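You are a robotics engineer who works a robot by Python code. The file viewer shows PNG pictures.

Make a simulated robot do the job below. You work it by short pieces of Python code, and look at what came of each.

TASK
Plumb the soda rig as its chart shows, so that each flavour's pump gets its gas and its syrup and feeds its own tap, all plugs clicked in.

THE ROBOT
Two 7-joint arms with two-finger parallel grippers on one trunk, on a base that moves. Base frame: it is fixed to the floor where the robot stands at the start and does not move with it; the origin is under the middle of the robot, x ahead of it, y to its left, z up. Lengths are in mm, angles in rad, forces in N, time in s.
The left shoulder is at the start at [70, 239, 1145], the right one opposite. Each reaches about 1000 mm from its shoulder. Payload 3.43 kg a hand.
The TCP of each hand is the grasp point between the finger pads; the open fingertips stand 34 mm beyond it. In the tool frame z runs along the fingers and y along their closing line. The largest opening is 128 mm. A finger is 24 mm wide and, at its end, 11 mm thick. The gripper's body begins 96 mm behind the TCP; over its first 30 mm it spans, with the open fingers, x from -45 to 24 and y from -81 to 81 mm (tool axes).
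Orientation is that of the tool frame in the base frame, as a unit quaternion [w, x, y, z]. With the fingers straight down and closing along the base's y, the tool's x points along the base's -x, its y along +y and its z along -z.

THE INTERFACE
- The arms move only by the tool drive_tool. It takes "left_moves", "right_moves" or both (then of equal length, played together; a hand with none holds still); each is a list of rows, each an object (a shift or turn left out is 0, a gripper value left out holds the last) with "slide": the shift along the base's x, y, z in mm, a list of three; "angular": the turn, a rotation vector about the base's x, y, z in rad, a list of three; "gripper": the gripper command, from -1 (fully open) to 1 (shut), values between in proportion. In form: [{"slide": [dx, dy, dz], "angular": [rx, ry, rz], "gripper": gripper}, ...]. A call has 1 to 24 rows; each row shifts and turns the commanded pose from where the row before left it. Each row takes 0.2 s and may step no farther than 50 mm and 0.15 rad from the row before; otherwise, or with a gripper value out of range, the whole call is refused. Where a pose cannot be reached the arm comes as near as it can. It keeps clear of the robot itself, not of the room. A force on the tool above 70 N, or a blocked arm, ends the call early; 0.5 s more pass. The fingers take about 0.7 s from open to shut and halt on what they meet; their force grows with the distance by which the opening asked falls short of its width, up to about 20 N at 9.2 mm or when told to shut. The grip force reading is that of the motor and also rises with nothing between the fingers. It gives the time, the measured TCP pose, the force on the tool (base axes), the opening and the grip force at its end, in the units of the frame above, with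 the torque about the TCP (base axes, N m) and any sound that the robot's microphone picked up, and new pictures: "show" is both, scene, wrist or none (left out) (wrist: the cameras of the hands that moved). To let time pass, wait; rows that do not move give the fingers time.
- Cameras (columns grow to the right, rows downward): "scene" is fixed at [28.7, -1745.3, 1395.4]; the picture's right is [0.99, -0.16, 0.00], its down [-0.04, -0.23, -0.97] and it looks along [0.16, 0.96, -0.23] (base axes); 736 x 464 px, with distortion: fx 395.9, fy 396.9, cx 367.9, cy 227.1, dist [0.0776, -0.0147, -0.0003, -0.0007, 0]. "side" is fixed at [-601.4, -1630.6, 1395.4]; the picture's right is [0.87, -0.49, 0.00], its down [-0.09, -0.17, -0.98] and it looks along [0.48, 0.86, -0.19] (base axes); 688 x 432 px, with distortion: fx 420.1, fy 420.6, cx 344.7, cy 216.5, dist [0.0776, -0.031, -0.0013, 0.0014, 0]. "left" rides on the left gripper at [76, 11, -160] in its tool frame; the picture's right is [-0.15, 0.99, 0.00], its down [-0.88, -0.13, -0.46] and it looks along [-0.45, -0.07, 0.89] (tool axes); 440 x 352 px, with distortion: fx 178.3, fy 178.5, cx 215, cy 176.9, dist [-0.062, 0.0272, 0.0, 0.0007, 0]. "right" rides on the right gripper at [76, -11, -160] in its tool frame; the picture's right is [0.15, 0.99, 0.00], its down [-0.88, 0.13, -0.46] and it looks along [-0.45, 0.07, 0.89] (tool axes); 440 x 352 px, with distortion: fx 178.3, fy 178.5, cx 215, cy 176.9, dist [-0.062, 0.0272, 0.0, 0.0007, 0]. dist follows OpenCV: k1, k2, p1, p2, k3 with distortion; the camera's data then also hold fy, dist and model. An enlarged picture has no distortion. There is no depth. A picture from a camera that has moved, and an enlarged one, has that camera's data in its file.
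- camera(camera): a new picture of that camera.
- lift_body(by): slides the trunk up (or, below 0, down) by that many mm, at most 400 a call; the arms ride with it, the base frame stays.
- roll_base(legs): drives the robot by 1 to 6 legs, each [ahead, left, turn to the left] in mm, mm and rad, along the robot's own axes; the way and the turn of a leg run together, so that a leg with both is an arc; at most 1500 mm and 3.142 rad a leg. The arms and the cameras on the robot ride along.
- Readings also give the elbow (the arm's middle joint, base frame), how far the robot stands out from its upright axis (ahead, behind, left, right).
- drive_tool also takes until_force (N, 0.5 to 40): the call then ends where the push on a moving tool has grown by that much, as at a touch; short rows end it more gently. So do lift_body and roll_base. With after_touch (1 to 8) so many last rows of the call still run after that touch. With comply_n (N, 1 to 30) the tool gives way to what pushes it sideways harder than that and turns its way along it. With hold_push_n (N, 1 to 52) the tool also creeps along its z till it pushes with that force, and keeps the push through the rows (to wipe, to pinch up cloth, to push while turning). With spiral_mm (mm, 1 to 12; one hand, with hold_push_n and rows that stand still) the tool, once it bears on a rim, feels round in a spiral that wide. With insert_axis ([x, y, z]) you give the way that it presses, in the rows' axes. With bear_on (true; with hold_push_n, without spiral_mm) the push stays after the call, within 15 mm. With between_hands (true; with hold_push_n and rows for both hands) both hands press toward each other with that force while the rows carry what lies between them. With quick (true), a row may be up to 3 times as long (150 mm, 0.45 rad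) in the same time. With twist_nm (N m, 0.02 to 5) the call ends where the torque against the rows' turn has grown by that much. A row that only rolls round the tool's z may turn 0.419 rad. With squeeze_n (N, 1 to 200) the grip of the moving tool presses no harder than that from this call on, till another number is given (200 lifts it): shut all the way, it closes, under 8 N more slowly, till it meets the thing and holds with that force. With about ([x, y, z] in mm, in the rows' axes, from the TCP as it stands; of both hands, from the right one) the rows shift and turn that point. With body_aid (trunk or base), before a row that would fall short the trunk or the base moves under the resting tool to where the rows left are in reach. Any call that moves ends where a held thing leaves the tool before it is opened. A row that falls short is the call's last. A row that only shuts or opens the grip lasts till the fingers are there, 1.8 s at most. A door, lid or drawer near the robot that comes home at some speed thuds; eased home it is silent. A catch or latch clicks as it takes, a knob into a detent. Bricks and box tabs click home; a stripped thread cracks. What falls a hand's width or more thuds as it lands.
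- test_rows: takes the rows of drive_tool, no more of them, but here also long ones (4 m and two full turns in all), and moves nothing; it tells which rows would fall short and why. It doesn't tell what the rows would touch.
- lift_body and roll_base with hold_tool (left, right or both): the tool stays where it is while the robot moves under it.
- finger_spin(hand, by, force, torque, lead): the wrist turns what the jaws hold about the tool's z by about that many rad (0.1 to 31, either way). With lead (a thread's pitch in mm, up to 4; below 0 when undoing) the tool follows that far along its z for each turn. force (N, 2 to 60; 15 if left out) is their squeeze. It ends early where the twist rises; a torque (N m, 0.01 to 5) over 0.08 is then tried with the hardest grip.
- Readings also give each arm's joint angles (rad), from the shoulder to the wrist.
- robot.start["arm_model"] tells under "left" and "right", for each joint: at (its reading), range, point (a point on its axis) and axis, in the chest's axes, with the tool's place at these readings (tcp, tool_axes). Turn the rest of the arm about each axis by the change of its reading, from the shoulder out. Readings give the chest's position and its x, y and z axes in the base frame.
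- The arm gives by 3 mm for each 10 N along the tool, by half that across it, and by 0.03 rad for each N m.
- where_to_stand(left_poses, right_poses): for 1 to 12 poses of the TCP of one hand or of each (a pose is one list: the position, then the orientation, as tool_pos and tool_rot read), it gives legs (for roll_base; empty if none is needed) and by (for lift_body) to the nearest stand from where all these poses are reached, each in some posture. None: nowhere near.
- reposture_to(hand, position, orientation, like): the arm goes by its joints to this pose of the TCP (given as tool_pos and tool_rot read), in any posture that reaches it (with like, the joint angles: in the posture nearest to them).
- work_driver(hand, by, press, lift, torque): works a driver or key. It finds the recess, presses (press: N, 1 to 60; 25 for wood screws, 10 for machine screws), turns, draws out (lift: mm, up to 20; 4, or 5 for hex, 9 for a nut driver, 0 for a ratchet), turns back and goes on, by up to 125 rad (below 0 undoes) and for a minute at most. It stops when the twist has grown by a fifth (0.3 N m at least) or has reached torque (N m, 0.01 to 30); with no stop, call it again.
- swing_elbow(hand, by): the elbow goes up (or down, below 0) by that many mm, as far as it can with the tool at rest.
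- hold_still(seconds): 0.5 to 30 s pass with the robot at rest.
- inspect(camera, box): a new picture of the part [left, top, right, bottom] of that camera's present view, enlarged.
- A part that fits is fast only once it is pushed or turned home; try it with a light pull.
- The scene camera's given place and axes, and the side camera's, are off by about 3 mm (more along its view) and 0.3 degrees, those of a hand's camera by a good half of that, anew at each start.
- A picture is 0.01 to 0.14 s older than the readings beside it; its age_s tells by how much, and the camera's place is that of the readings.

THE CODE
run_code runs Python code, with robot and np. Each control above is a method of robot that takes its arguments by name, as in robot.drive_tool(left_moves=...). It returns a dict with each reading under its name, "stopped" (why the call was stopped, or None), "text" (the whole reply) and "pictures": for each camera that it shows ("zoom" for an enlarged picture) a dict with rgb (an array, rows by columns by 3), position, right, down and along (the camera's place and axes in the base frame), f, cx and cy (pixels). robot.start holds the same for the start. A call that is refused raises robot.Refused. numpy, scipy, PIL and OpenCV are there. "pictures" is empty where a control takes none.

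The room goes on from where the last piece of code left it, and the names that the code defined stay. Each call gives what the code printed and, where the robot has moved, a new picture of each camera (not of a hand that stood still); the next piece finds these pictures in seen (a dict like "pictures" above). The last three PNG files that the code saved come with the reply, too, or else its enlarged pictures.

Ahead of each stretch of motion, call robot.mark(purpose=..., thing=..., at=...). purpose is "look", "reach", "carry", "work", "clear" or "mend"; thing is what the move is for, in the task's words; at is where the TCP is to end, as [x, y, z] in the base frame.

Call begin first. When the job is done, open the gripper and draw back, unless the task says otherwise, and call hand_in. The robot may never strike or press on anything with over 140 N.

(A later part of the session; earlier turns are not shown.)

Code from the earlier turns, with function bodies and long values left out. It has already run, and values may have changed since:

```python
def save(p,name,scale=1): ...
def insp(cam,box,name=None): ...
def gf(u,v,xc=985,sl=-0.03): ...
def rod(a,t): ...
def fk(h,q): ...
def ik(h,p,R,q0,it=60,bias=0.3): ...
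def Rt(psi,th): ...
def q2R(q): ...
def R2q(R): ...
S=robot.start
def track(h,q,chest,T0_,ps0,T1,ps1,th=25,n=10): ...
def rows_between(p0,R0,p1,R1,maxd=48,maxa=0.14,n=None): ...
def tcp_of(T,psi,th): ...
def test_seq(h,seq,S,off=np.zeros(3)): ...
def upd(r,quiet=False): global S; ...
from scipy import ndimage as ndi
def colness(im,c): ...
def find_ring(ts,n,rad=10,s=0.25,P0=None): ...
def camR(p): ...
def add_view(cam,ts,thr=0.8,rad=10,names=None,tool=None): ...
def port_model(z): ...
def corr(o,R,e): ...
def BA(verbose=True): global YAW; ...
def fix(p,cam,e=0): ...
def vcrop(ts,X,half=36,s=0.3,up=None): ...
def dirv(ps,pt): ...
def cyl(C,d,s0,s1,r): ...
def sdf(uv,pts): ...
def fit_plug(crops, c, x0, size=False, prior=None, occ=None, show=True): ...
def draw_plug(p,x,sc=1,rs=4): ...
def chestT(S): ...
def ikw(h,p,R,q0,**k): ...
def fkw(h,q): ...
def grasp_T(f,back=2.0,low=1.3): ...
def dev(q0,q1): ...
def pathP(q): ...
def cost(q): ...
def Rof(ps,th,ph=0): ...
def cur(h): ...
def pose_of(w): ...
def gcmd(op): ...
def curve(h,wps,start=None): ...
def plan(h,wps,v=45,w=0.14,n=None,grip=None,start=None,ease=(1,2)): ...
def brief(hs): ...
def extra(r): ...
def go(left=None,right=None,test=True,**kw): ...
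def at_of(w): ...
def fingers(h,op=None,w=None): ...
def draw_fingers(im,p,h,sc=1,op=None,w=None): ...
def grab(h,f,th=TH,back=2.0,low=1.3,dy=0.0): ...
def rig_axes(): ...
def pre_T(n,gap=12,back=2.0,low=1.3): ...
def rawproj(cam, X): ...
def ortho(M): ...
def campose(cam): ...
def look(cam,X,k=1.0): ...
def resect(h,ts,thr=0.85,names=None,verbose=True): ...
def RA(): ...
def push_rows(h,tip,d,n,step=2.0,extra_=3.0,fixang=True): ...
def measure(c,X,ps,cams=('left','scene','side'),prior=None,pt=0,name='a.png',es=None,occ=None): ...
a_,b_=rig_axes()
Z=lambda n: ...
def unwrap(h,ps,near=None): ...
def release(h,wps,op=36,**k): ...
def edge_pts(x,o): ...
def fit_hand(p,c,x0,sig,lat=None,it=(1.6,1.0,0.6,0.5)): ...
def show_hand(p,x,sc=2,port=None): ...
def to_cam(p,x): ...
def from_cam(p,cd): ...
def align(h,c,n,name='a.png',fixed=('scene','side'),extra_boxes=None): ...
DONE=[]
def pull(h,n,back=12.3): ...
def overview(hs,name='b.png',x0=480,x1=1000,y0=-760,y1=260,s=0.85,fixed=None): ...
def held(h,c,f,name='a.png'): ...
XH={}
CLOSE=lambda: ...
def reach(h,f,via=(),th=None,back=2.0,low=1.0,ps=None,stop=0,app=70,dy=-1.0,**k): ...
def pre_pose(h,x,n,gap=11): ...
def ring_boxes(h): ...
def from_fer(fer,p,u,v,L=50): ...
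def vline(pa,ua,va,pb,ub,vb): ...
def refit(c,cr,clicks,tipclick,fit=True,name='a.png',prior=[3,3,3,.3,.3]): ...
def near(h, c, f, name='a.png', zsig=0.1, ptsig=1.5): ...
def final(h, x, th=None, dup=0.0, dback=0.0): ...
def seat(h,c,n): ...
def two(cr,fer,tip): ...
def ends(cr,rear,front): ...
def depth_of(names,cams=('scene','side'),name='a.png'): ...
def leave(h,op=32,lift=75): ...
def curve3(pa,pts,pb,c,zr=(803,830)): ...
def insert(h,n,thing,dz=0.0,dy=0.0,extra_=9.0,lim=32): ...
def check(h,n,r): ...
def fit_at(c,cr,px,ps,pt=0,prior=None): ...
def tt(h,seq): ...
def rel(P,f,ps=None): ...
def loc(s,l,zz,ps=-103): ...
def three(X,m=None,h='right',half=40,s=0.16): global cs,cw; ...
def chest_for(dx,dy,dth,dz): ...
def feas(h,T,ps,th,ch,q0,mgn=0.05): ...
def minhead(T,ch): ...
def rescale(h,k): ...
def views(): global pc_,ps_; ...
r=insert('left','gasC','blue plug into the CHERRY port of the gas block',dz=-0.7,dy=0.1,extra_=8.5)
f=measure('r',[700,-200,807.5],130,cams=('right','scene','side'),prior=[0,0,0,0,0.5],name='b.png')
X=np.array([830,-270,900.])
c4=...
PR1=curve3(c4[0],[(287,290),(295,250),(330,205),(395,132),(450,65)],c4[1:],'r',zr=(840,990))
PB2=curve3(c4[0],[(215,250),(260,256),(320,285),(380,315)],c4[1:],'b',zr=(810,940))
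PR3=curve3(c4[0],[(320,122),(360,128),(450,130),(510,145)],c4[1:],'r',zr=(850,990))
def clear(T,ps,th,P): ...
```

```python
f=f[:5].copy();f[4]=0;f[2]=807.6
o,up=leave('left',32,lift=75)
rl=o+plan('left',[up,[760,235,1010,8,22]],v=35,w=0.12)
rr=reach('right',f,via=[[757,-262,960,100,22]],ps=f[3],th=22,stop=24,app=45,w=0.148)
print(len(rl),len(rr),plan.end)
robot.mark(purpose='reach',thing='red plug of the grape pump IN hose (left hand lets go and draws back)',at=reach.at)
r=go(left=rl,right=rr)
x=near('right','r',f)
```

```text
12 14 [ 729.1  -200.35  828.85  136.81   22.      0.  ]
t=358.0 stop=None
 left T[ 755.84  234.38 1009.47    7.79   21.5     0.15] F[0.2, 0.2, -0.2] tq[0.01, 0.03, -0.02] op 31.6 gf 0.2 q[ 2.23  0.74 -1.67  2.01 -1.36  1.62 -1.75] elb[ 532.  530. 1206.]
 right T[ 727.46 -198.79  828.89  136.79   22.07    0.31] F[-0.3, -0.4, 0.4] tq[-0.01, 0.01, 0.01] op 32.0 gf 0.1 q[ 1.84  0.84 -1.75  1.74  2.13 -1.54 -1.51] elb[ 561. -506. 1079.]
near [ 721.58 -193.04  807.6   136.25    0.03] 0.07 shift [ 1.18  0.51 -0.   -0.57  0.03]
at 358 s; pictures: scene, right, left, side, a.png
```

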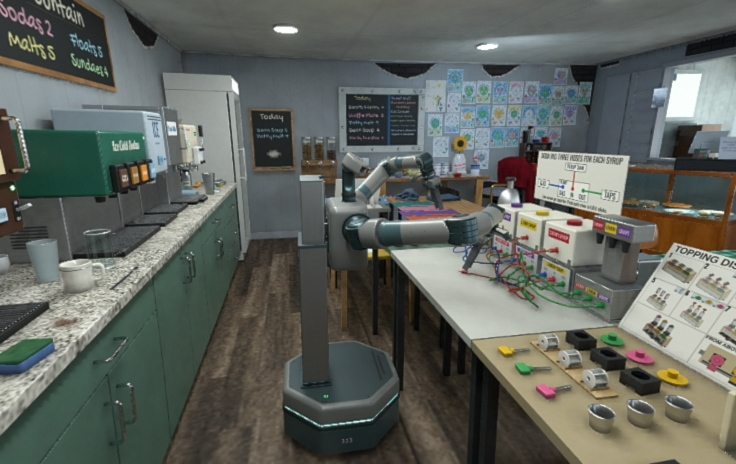

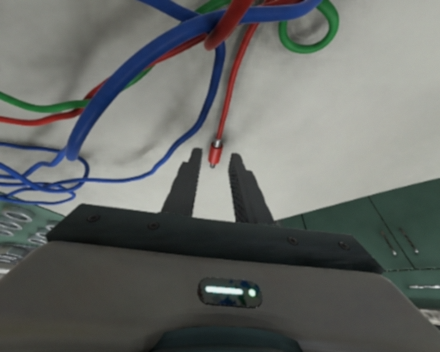

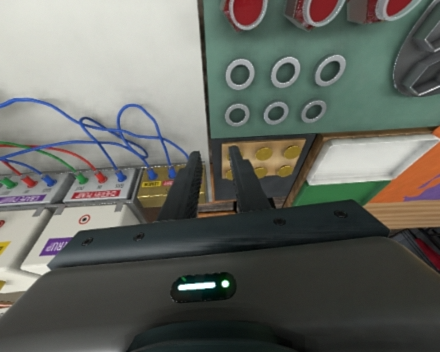

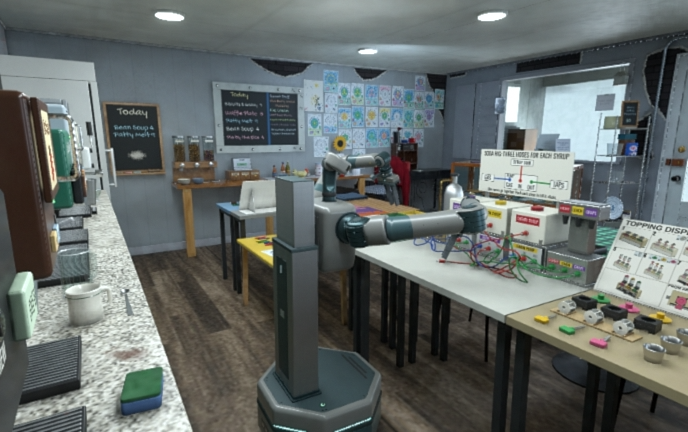

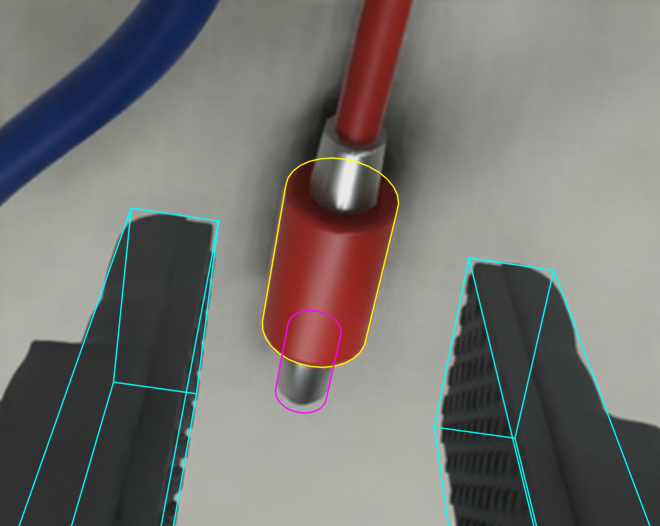

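```python
r=go(right=final('right',x,th=22,dup=-0.4,dback=0.5))
xh=held('right','r',x,name='b.png')
three(xh,half=30,s=0.12)
```

```text
T aim [ 723.98 -194.97  804.46] corner z 800.0
['left_mean force: [0.21, 0.2, 0.21]', 'right_mean force: [-0.3, 0.46, 1.18]']
t=359.7 stop=None
 right T[ 723.03 -194.83  804.31  136.04   22.16   -0.39] F[0.1, 0.7, 3.3] tq[0.0, 0.05, -0.04] op 14.4 gf 20.2 q[ 1.82  0.85 -1.78  1.78  2.11 -1.48 -1.5 ] elb[ 560. -507. 1068.]
held [ 721.9  -195.06  807.59  136.36   -1.06] [  0.25 -16.29 205.57] rms 0.82 vs T [0.66 0.94 3.28]
at 360 s; pictures: scene, right, side, b.png, a.png
```

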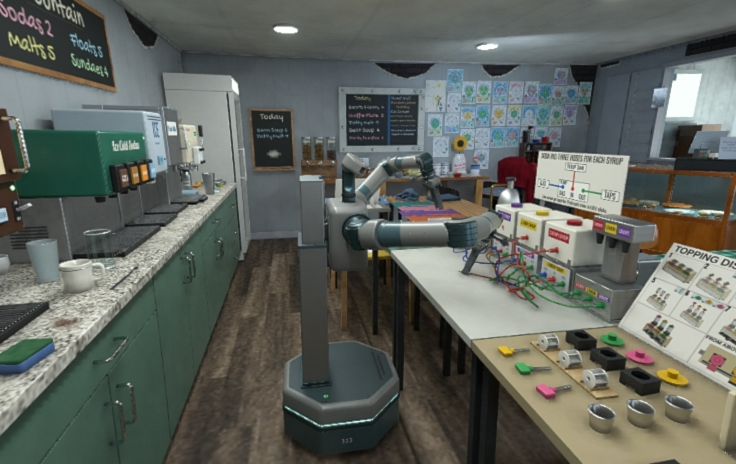

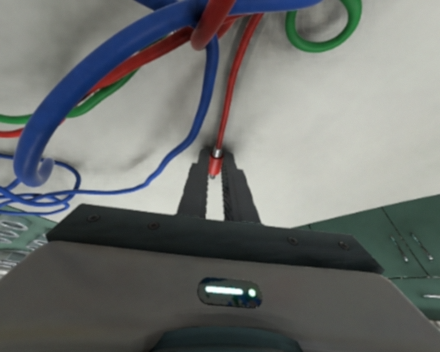

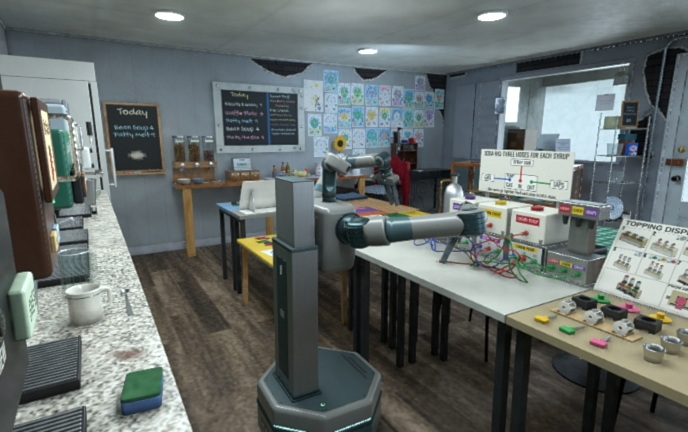

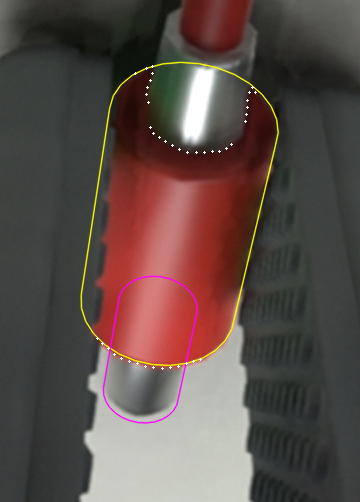

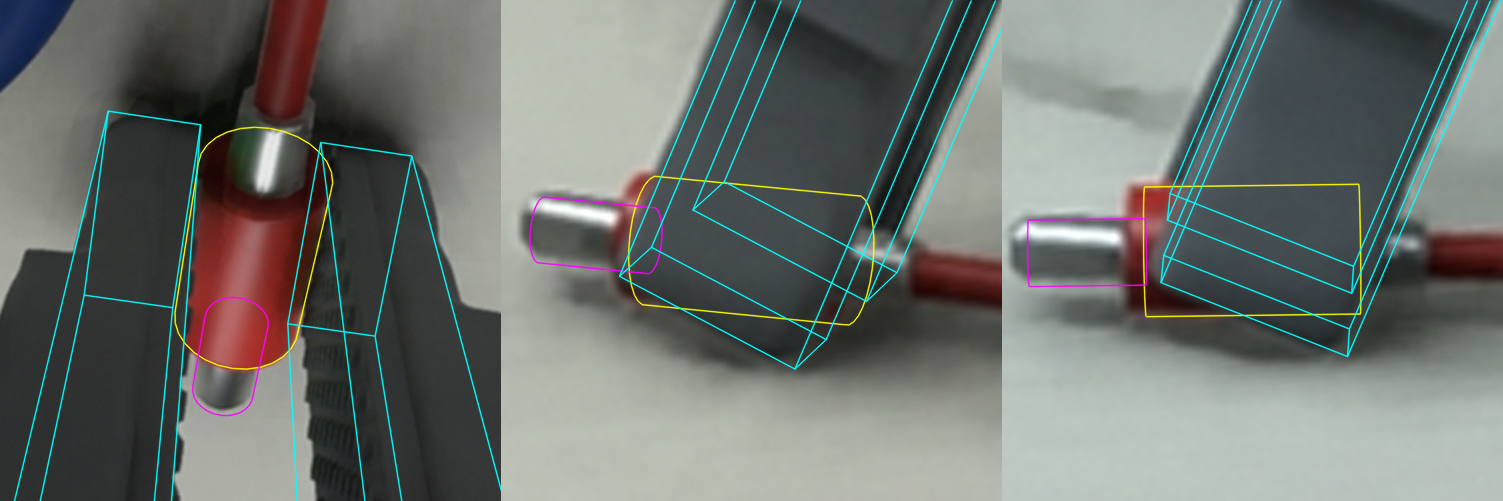

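```python
rescale('right',207.3/205.6)
wp=pre_pose('right',XH['right'],'syrG');print(wp)
w=cur('right');lift=w.copy();lift[:3]+=[-2,4,42];lift[3]-=3;lift[5]=0
mid=[815,-72,972,32,22]
rows=plan('right',[lift,[740,-135,930,95,22],mid],v=34,w=0.14,ease=(1,1));print(len(rows))
robot.mark(purpose='carry',thing='red plug to the GRAPE SYRUP tank',at=at_of(wp))
r=go(right=rows)
if np.linalg.norm(S['right_ft_force'])<4:
    rows=plan('right',[[*(wp[:3]-a_*48+[0,-2,4]),10,wp[4]],wp],v=25,w=0.12,ease=(0,2));print(len(rows))
    r=go(right=rows,until_force=6)
    if not r['stopped']: x=align('right','r','syrG',extra_boxes=ring_boxes('right'))
views()
```

```text
[ 720.98 -194.3   806.37  136.36   -1.06]
[922.18 -54.76 962.59   1.7   23.21]
15
t=363.1 stop=None
 right T[815.15 -71.54 970.19  32.5   21.63   0.06] F[-0.2, -0.9, -0.4] tq[-0.03, 0.02, 0.05] op 14.4 gf 20.0 q[ 2.3   0.56 -1.98  1.83  1.95 -1.13  0.59] elb[ 550. -410. 1245.]
6
t=368.0 stop=None
 right T[922.25 -53.45 964.28   1.49  23.32   0.16] F[-0.3, -0.8, -1.3] tq[-0.05, -0.04, 0.02] op 14.4 gf 20.2 q[ 2.26  0.3  -2.1   1.49  1.91 -1.15  1.02] elb[ 591. -313. 1254.]
resect [] [0. 0. 0.] [0. 0. 0.] rms None
carried [-11.27   0.3    0.5 ] [1.57 0.2 ] | refit tip [-11.64   0.13   0.57] [1.36 0.2 ] rms 0.66
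at 368 s; pictures: scene, right, side, a.png, b.png, c.png
```

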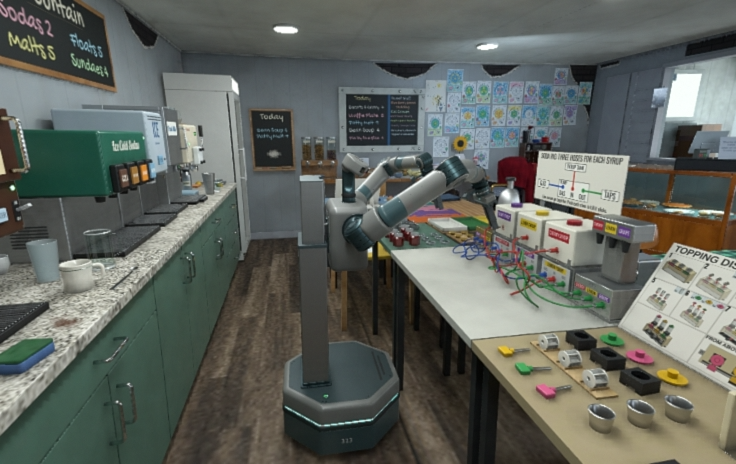

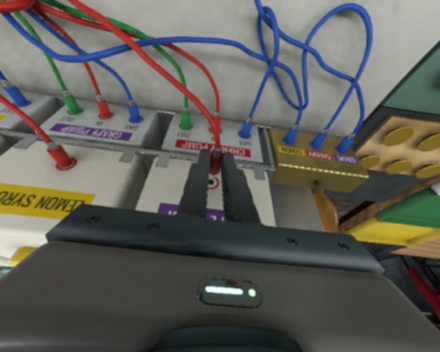

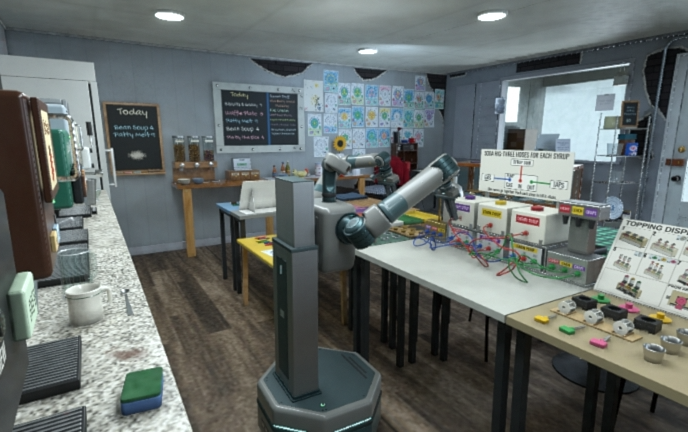

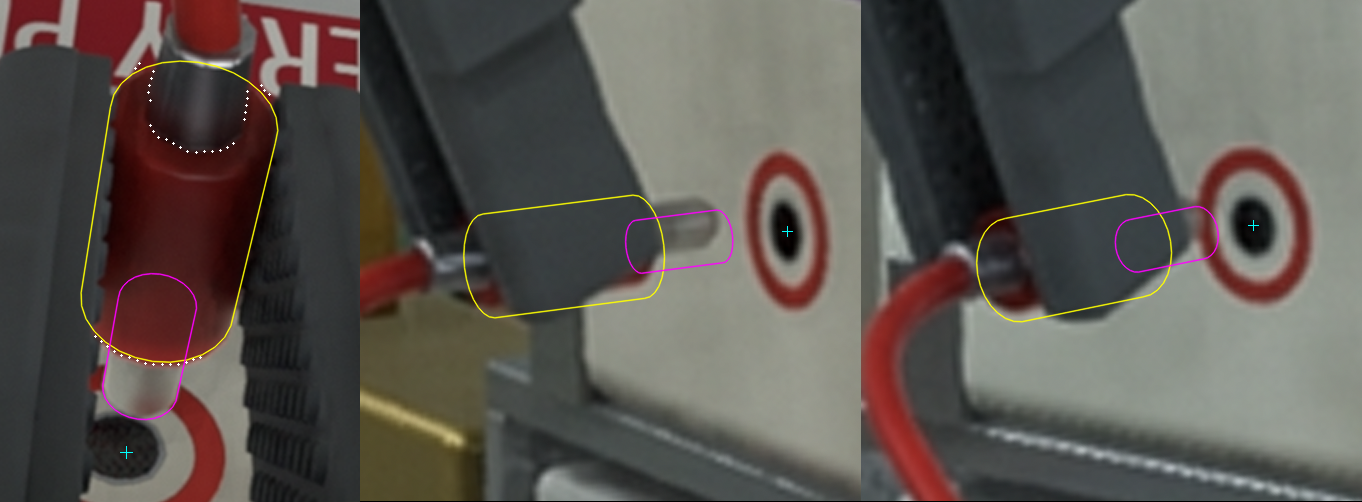

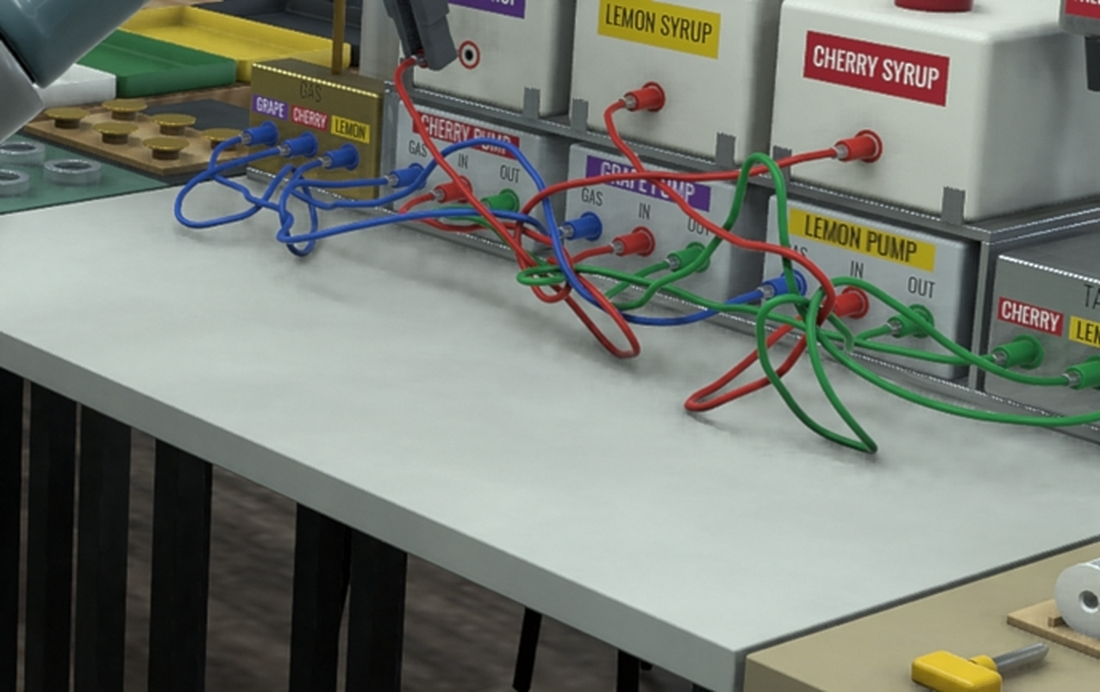

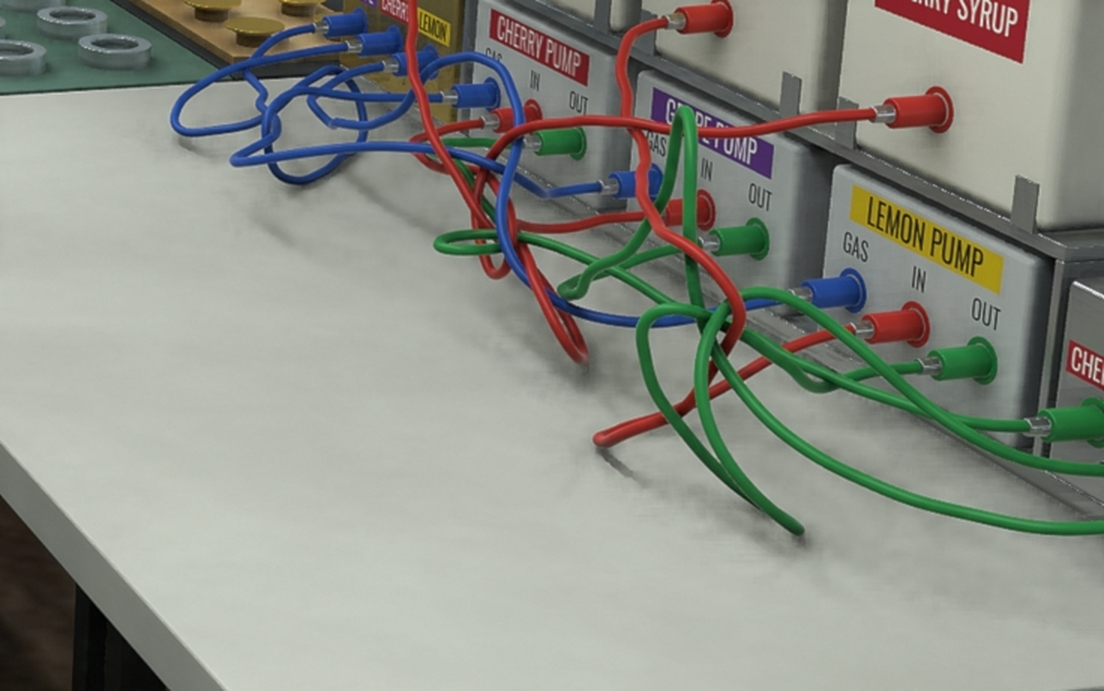

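```python
align.tip=align.tip-a_*2.0;align.d=dirv(1.4,0.8)
r=insert('right','syrG','red plug into the GRAPE SYRUP tank port',dz=2.0,dy=0.4,extra_=8.5)
if 'syrG' not in DONE and 'snap' in r['text']:
    Fp=np.dot(S['right_ft_force'],a_)
    if Fp<3: pull('right','syrG',float(np.clip((5.5-Fp)*0.3,0.8,3)))
save(seat('right','r','syrG'),'a.png');views()
```

```text
['heard: snap']
t=371.0 stop=None
 right T[948.55 -52.57 962.03   1.89  21.31  -0.12] F[-20.5, -3.1, -0.9] tq[-0.05, 0.49, 0.04] op 14.4 gf 19.8 q[ 2.2   0.26 -2.09  1.33  1.95 -1.2   0.9 ] elb[ 608. -294. 1235.]
moved [26.32  0.11 -2.25] need 27.6
t=371.9 stop=None
 right T[947.89 -53.76 961.87   1.71  22.85   0.24] F[6.9, -1.1, -0.7] tq[-0.01, -0.14, 0.08] op 14.4 gf 19.8 q[ 2.22  0.28 -2.1   1.38  1.92 -1.17  0.94] elb[ 604. -302. 1242.]
pull 6.9 N, moved [-0.7  -1.18 -0.16]
HOLDS ['tapG', 'Gout', 'Ggas', 'Cout', 'Cin', 'gasG', 'Lin', 'Lgas', 'tapL', 'Lout', 'gasL', 'Gin', 'tapC', 'syrL', 'syrC', 'Cgas', 'gasC', 'syrG']
syrG front face rel [ 0.39 -0.78 -0.15] [ 1.92 -0.65]
at 372 s; pictures: scene, right, side, a.png, b.png, c.png
```

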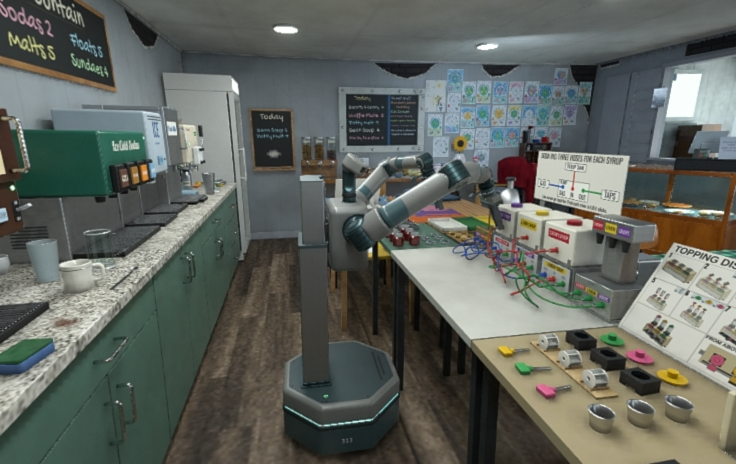

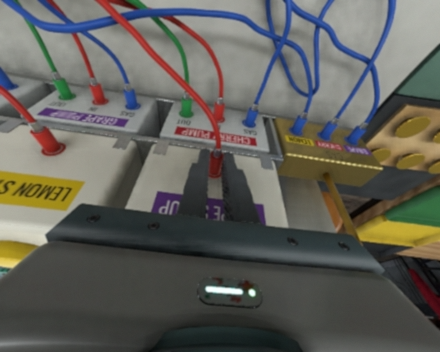

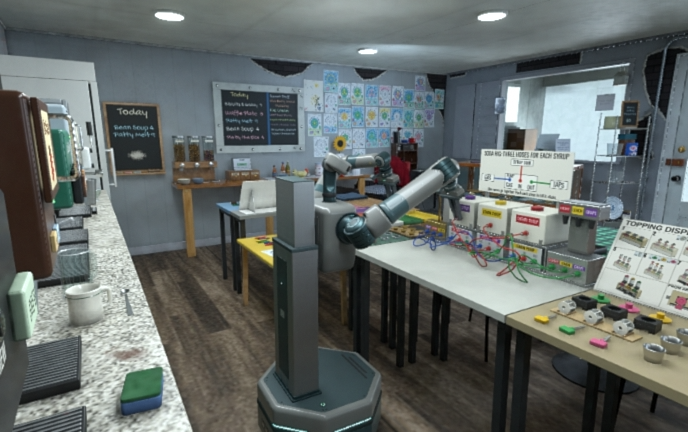

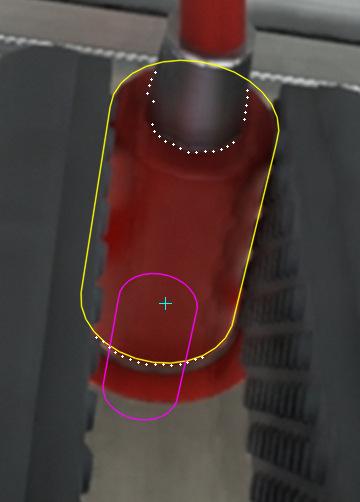

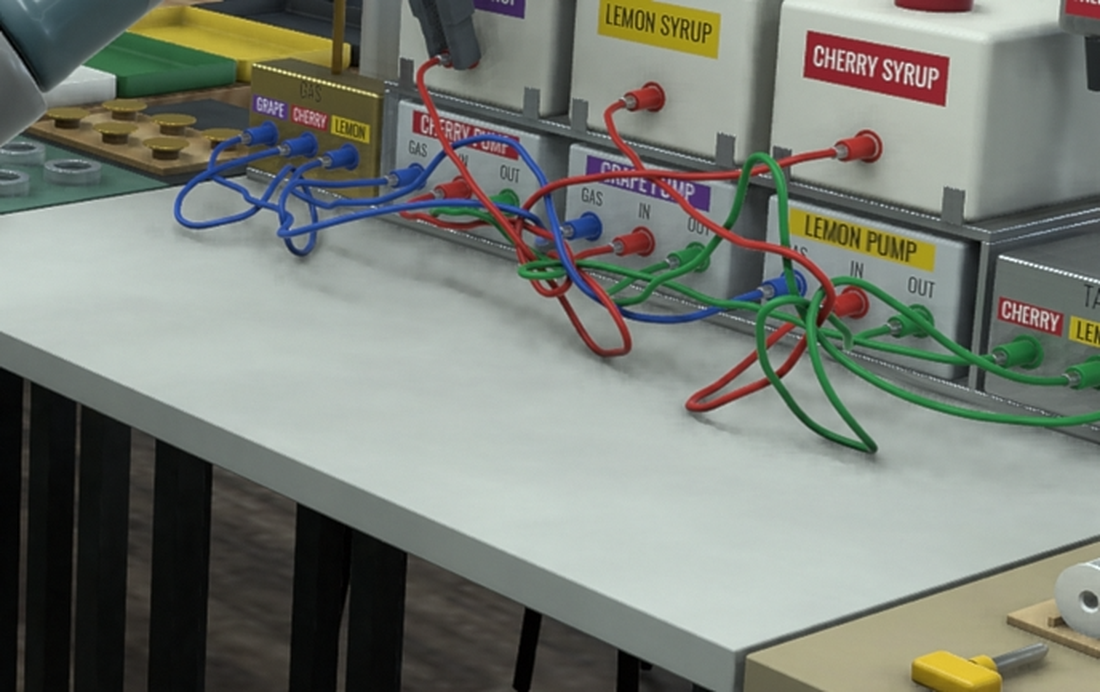

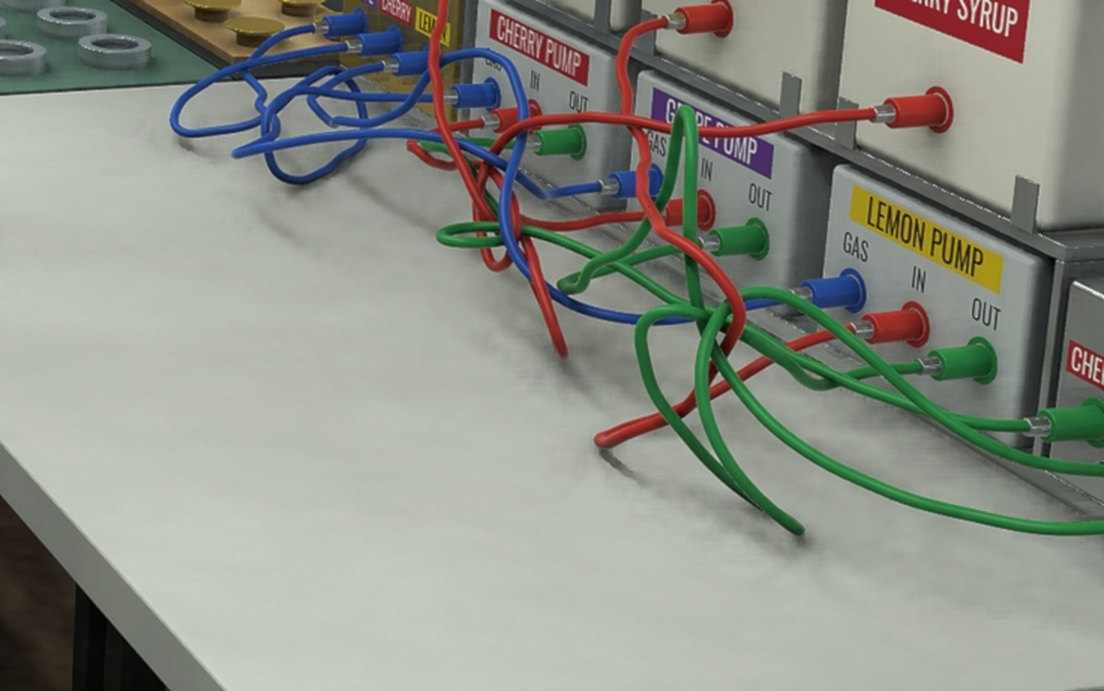

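```python
o,up=leave('right',32,lift=70)
rr=o+plan('right',[up,[740,-220,1050,2,26]],v=38,w=0.12)
rr[7]['gripper']=-1.0
rl=Z(7)+[dict(slide=[0,0,0],gripper=-1.0)]
robot.mark(purpose='clear',thing='soda rig',at=at_of(plan.end))
r=go(left=rl,right=rr)
depth_of(['gasG','gasC','gasL','Cgas','Cin','Cout'],name='a.png')
depth_of(['Ggas','Gin','Gout','Lgas','Lin','Lout'],name='b.png')
depth_of(['tapC','tapL','tapG','syrG','syrL','syrC'],name='c.png')
```

```text
t=375.6 stop=None
 left T[ 754.83  234.35 1010.86    8.18   21.49   -0.03] F[-0.1, 0.7, 0.2] tq[-0.01, 0.0, 0.04] op 127.6 gf 0.1 q[ 2.23  0.73 -1.67  2.   -1.35  1.62 -1.75] elb[ 533.  532. 1209.]
 right T[ 738.77 -220.39 1047.88    2.18   25.76   -0.26] F[0.4, 0.3, -0.2] tq[0.03, -0.03, -0.02] op 127.8 gf 0.0 q[ 2.61  0.82 -2.06  2.04  1.92 -1.36  1.05] elb[ 430. -507. 1264.]
gasG hose/ferrule edge at [np.float64(-35.0), np.float64(-33.8)]
gasC hose/ferrule edge at [np.float64(-35.4), np.float64(-34.5)]
gasL hose/ferrule edge at [np.float64(-34.8), np.float64(-33.2)]
Cgas hose/ferrule edge at [np.float64(-43.1), np.float64(-34.0)]
Cin hose/ferrule edge at [np.float64(-34.6), np.float64(-33.3)]
Cout hose/ferrule edge at [np.float64(-42.5), np.float64(-28.7)]
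Ggas hose/ferrule edge at [np.float64(-33.7), np.float64(-31.5)]
Gin hose/ferrule edge at [np.float64(-28.8), np.float64(-34.2)]
Gout hose/ferrule edge at [np.float64(-34.6), np.float64(-33.0)]
Lgas hose/ferrule edge at [np.float64(-39.4), np.float64(-34.1)]
Lin hose/ferrule edge at [np.float64(-34.8), np.float64(-44.7)]
Lout hose/ferrule edge at [np.float64(-33.6), np.float64(-31.7)]
tapC hose/ferrule edge at [np.float64(-35.4), np.float64(-34.8)]
tapL hose/ferrule edge at [np.float64(-34.7), np.float64(-33.8)]
tapG hose/ferrule edge at [np.float64(-34.3), np.float64(-32.8)]
syrG hose/ferrule edge at [np.float64(-34.2), np.float64(-32.6)]
syrL hose/ferrule edge at [np.float64(-33.6), np.float64(-31.5)]
syrC hose/ferrule edge at [np.float64(-35.2), np.float64(-34.6)]
at 376 s; pictures: scene, right, left, side, a.png, b.png, c.png
```

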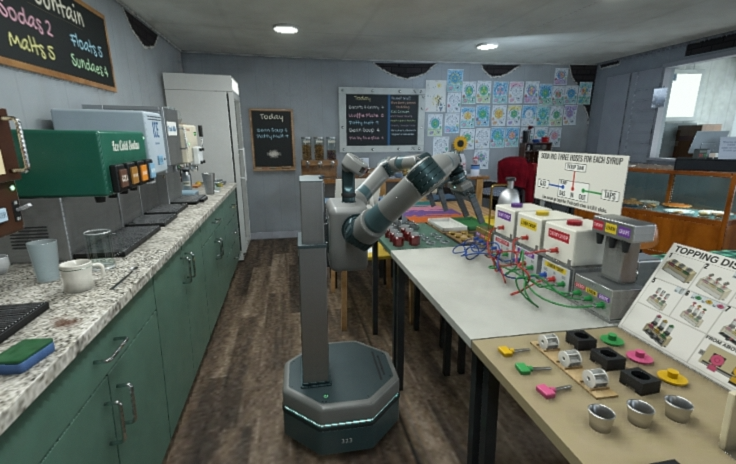

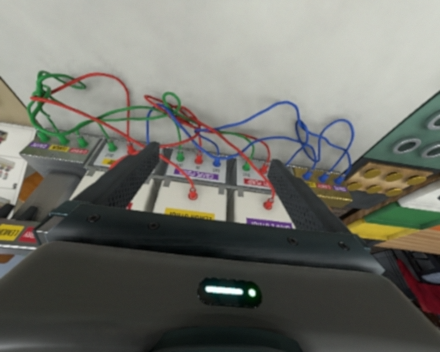

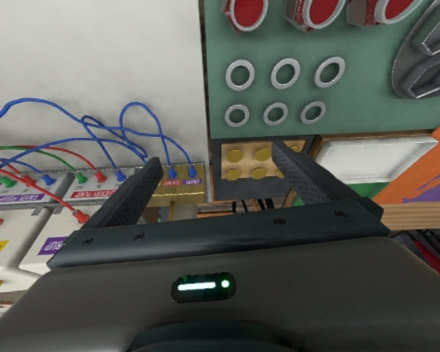

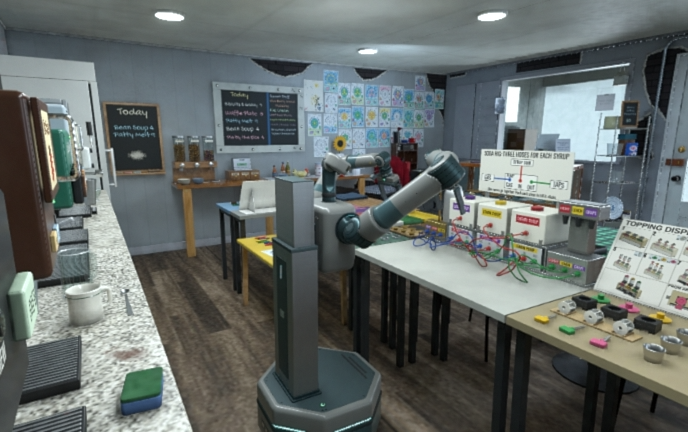

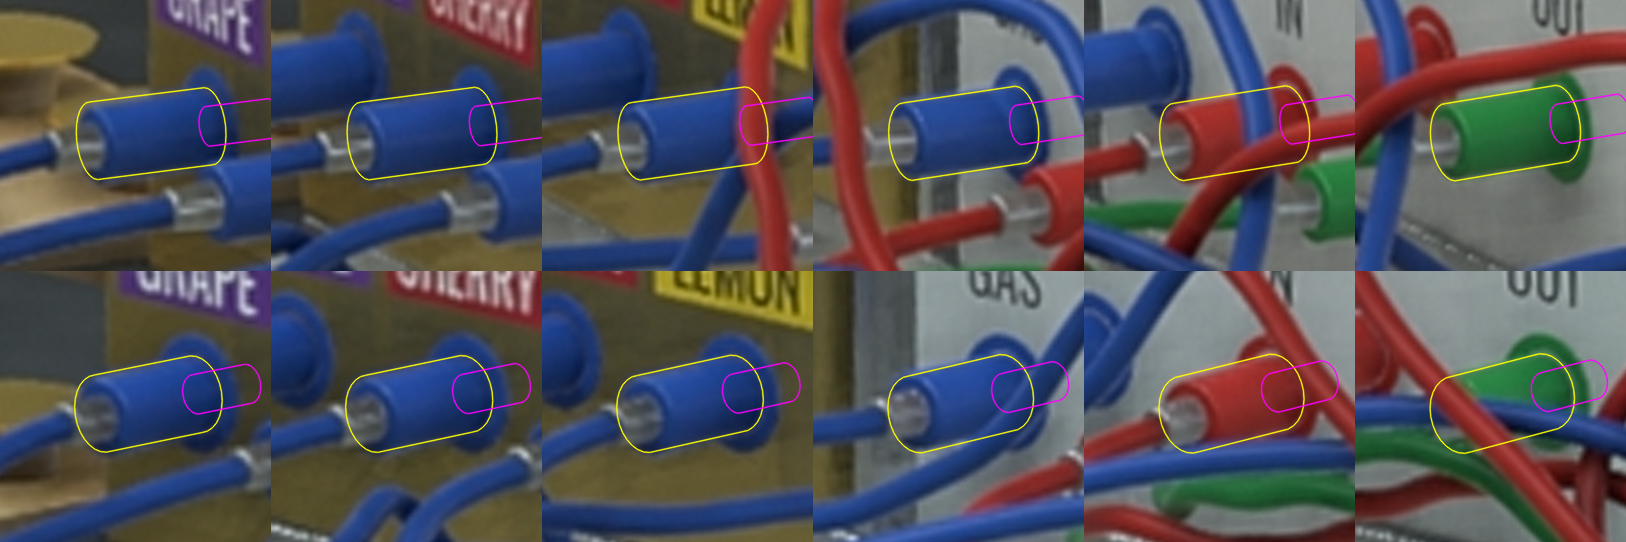

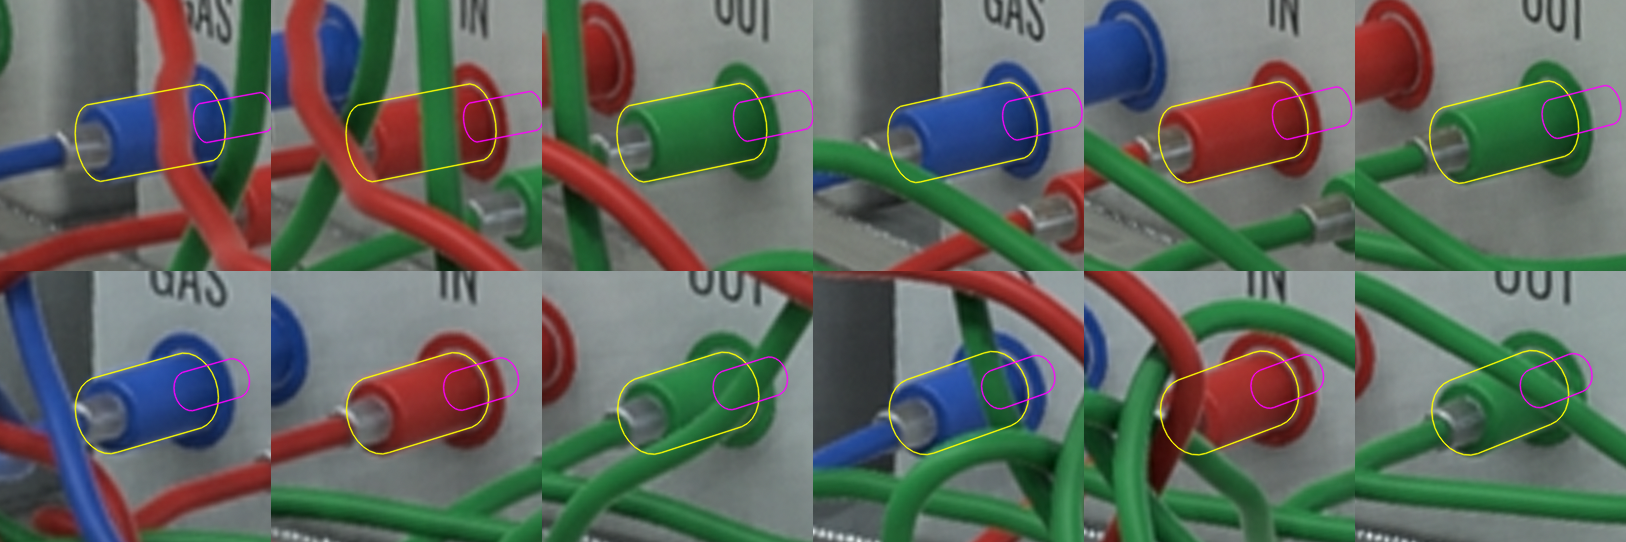

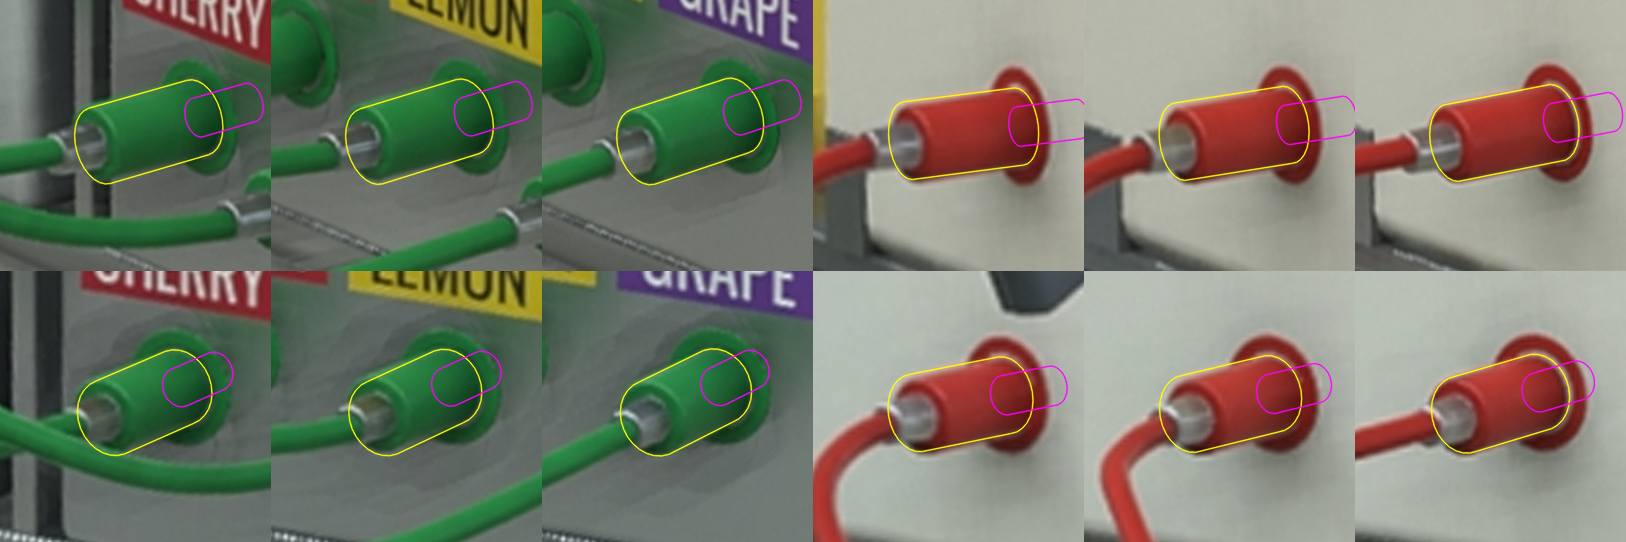

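```python
ims=[]
for cam in ('scene','side'):
    p0=robot.start['pictures'][cam]['rgb'].astype(float);p1=robot.camera(camera=cam)['pictures'][cam]['rgb'].astype(float)
    d=np.abs(ndi.gaussian_filter(p1,(1,1,0))-ndi.gaussian_filter(p0,(1,1,0))).max(-1)
    im=(p1*0.6).astype(np.uint8);im[d>22]=[255,0,255];ims.append(np.pad(im,((0,464-im.shape[0]),(0,0),(0,0))))
save(np.hstack(ims),'a.png')
save(insp('side',[400,140,610,300]),'b.png',2)
overview(['right'],name='c.png',x0=640,x1=1060,y0=-800,y1=280,s=0.75)
```

```text
at 376 s; pictures: a.png, b.png, c.png
```

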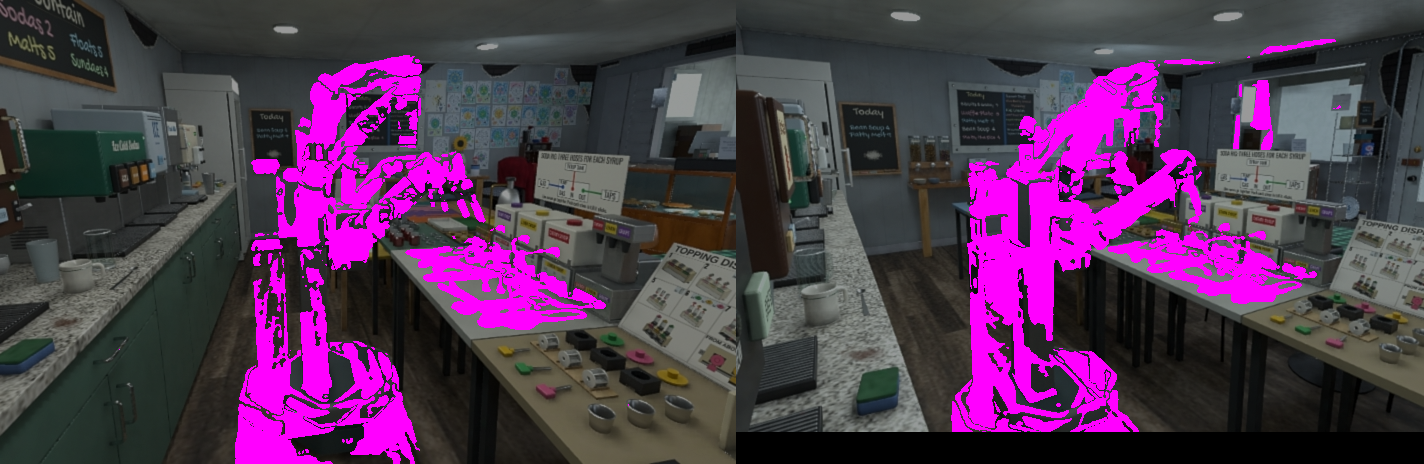

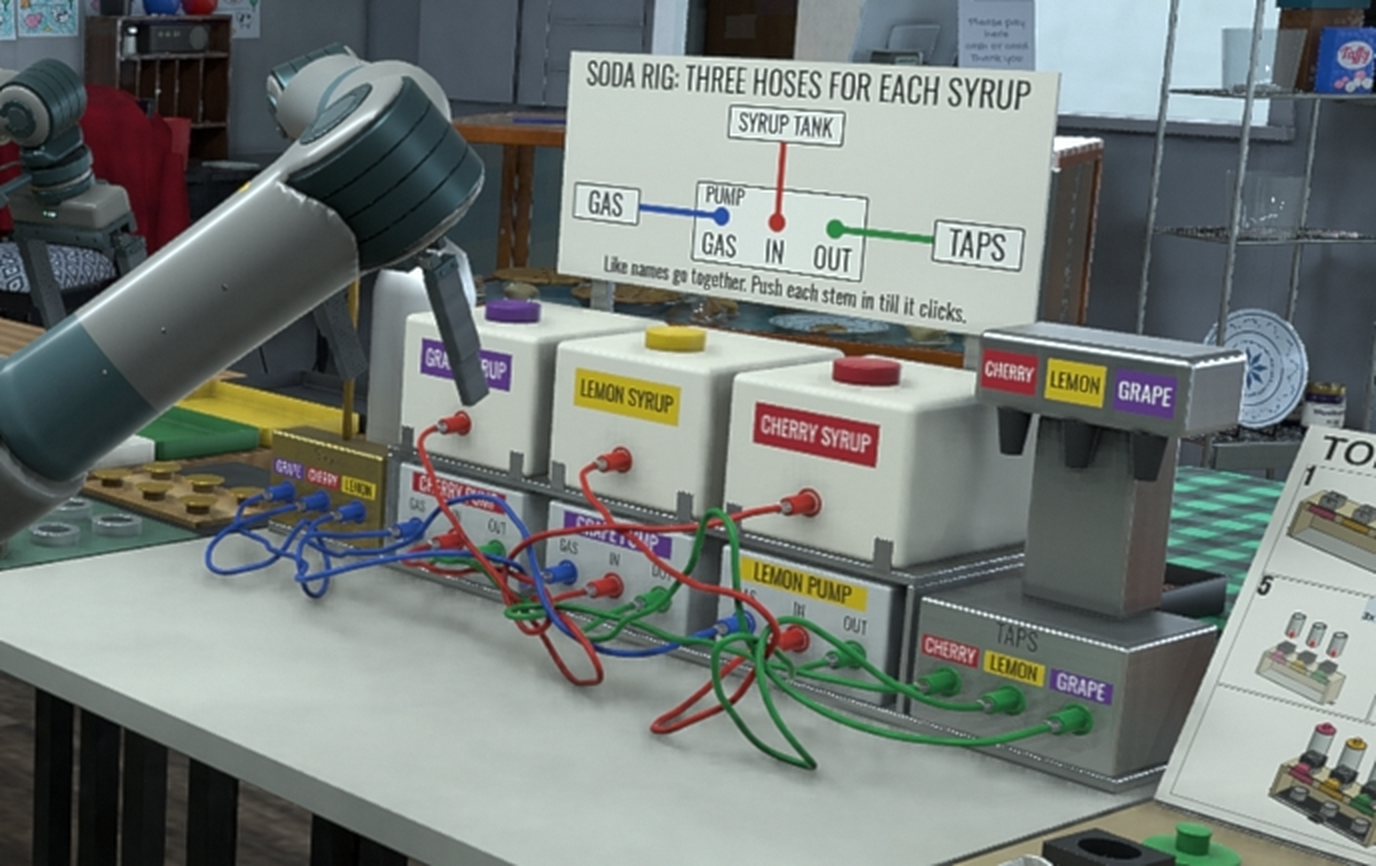

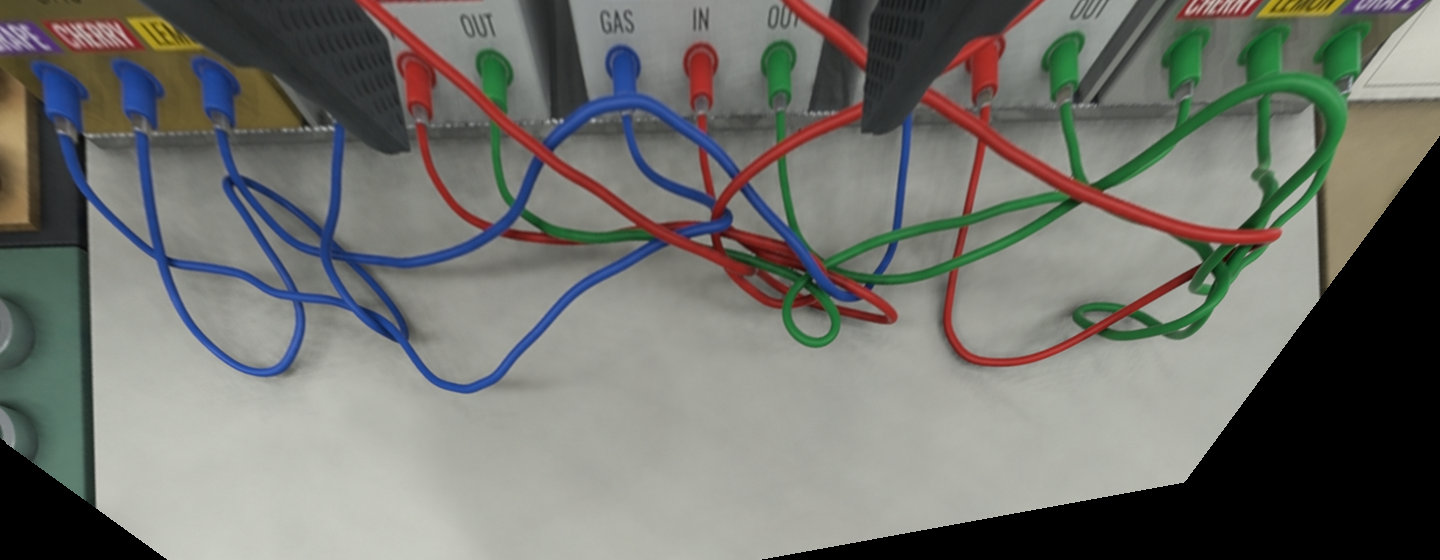

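```python
p0=robot.start['pictures']['side']['rgb'];p1=robot.camera(camera='side')['pictures']['side']['rgb']
save(np.hstack([p0[30:170,410:640],p1[30:170,410:640]]),'a.png',3)
s0=robot.start['pictures']['scene']['rgb'];s1=robot.camera(camera='scene')['pictures']['scene']['rgb']
save(np.hstack([s0[200:260,365:500],s1[200:260,365:500]]),'b.png',5)
```

```text
at 376 s; pictures: a.png, b.png
```

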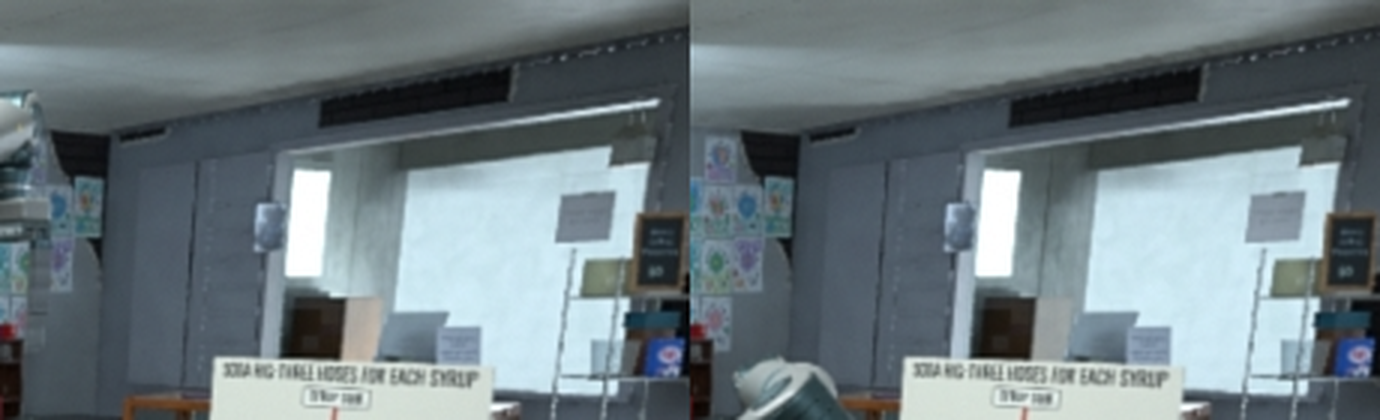

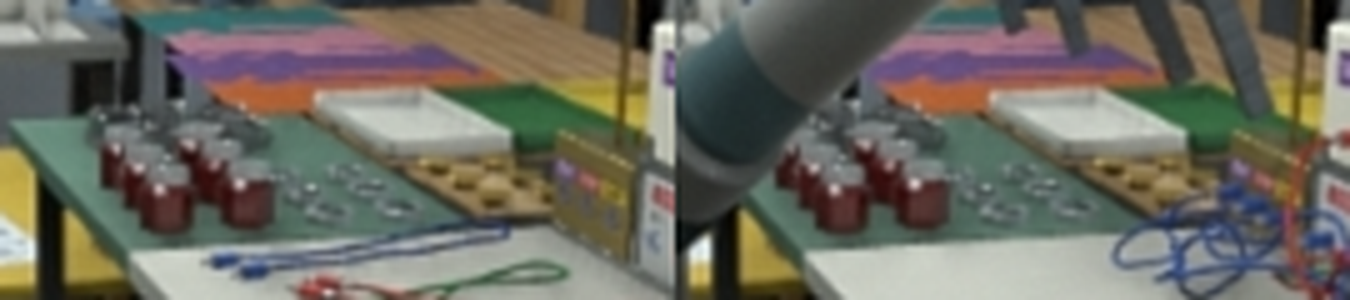

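Request:
hand_in()

```text
Handed in.
```

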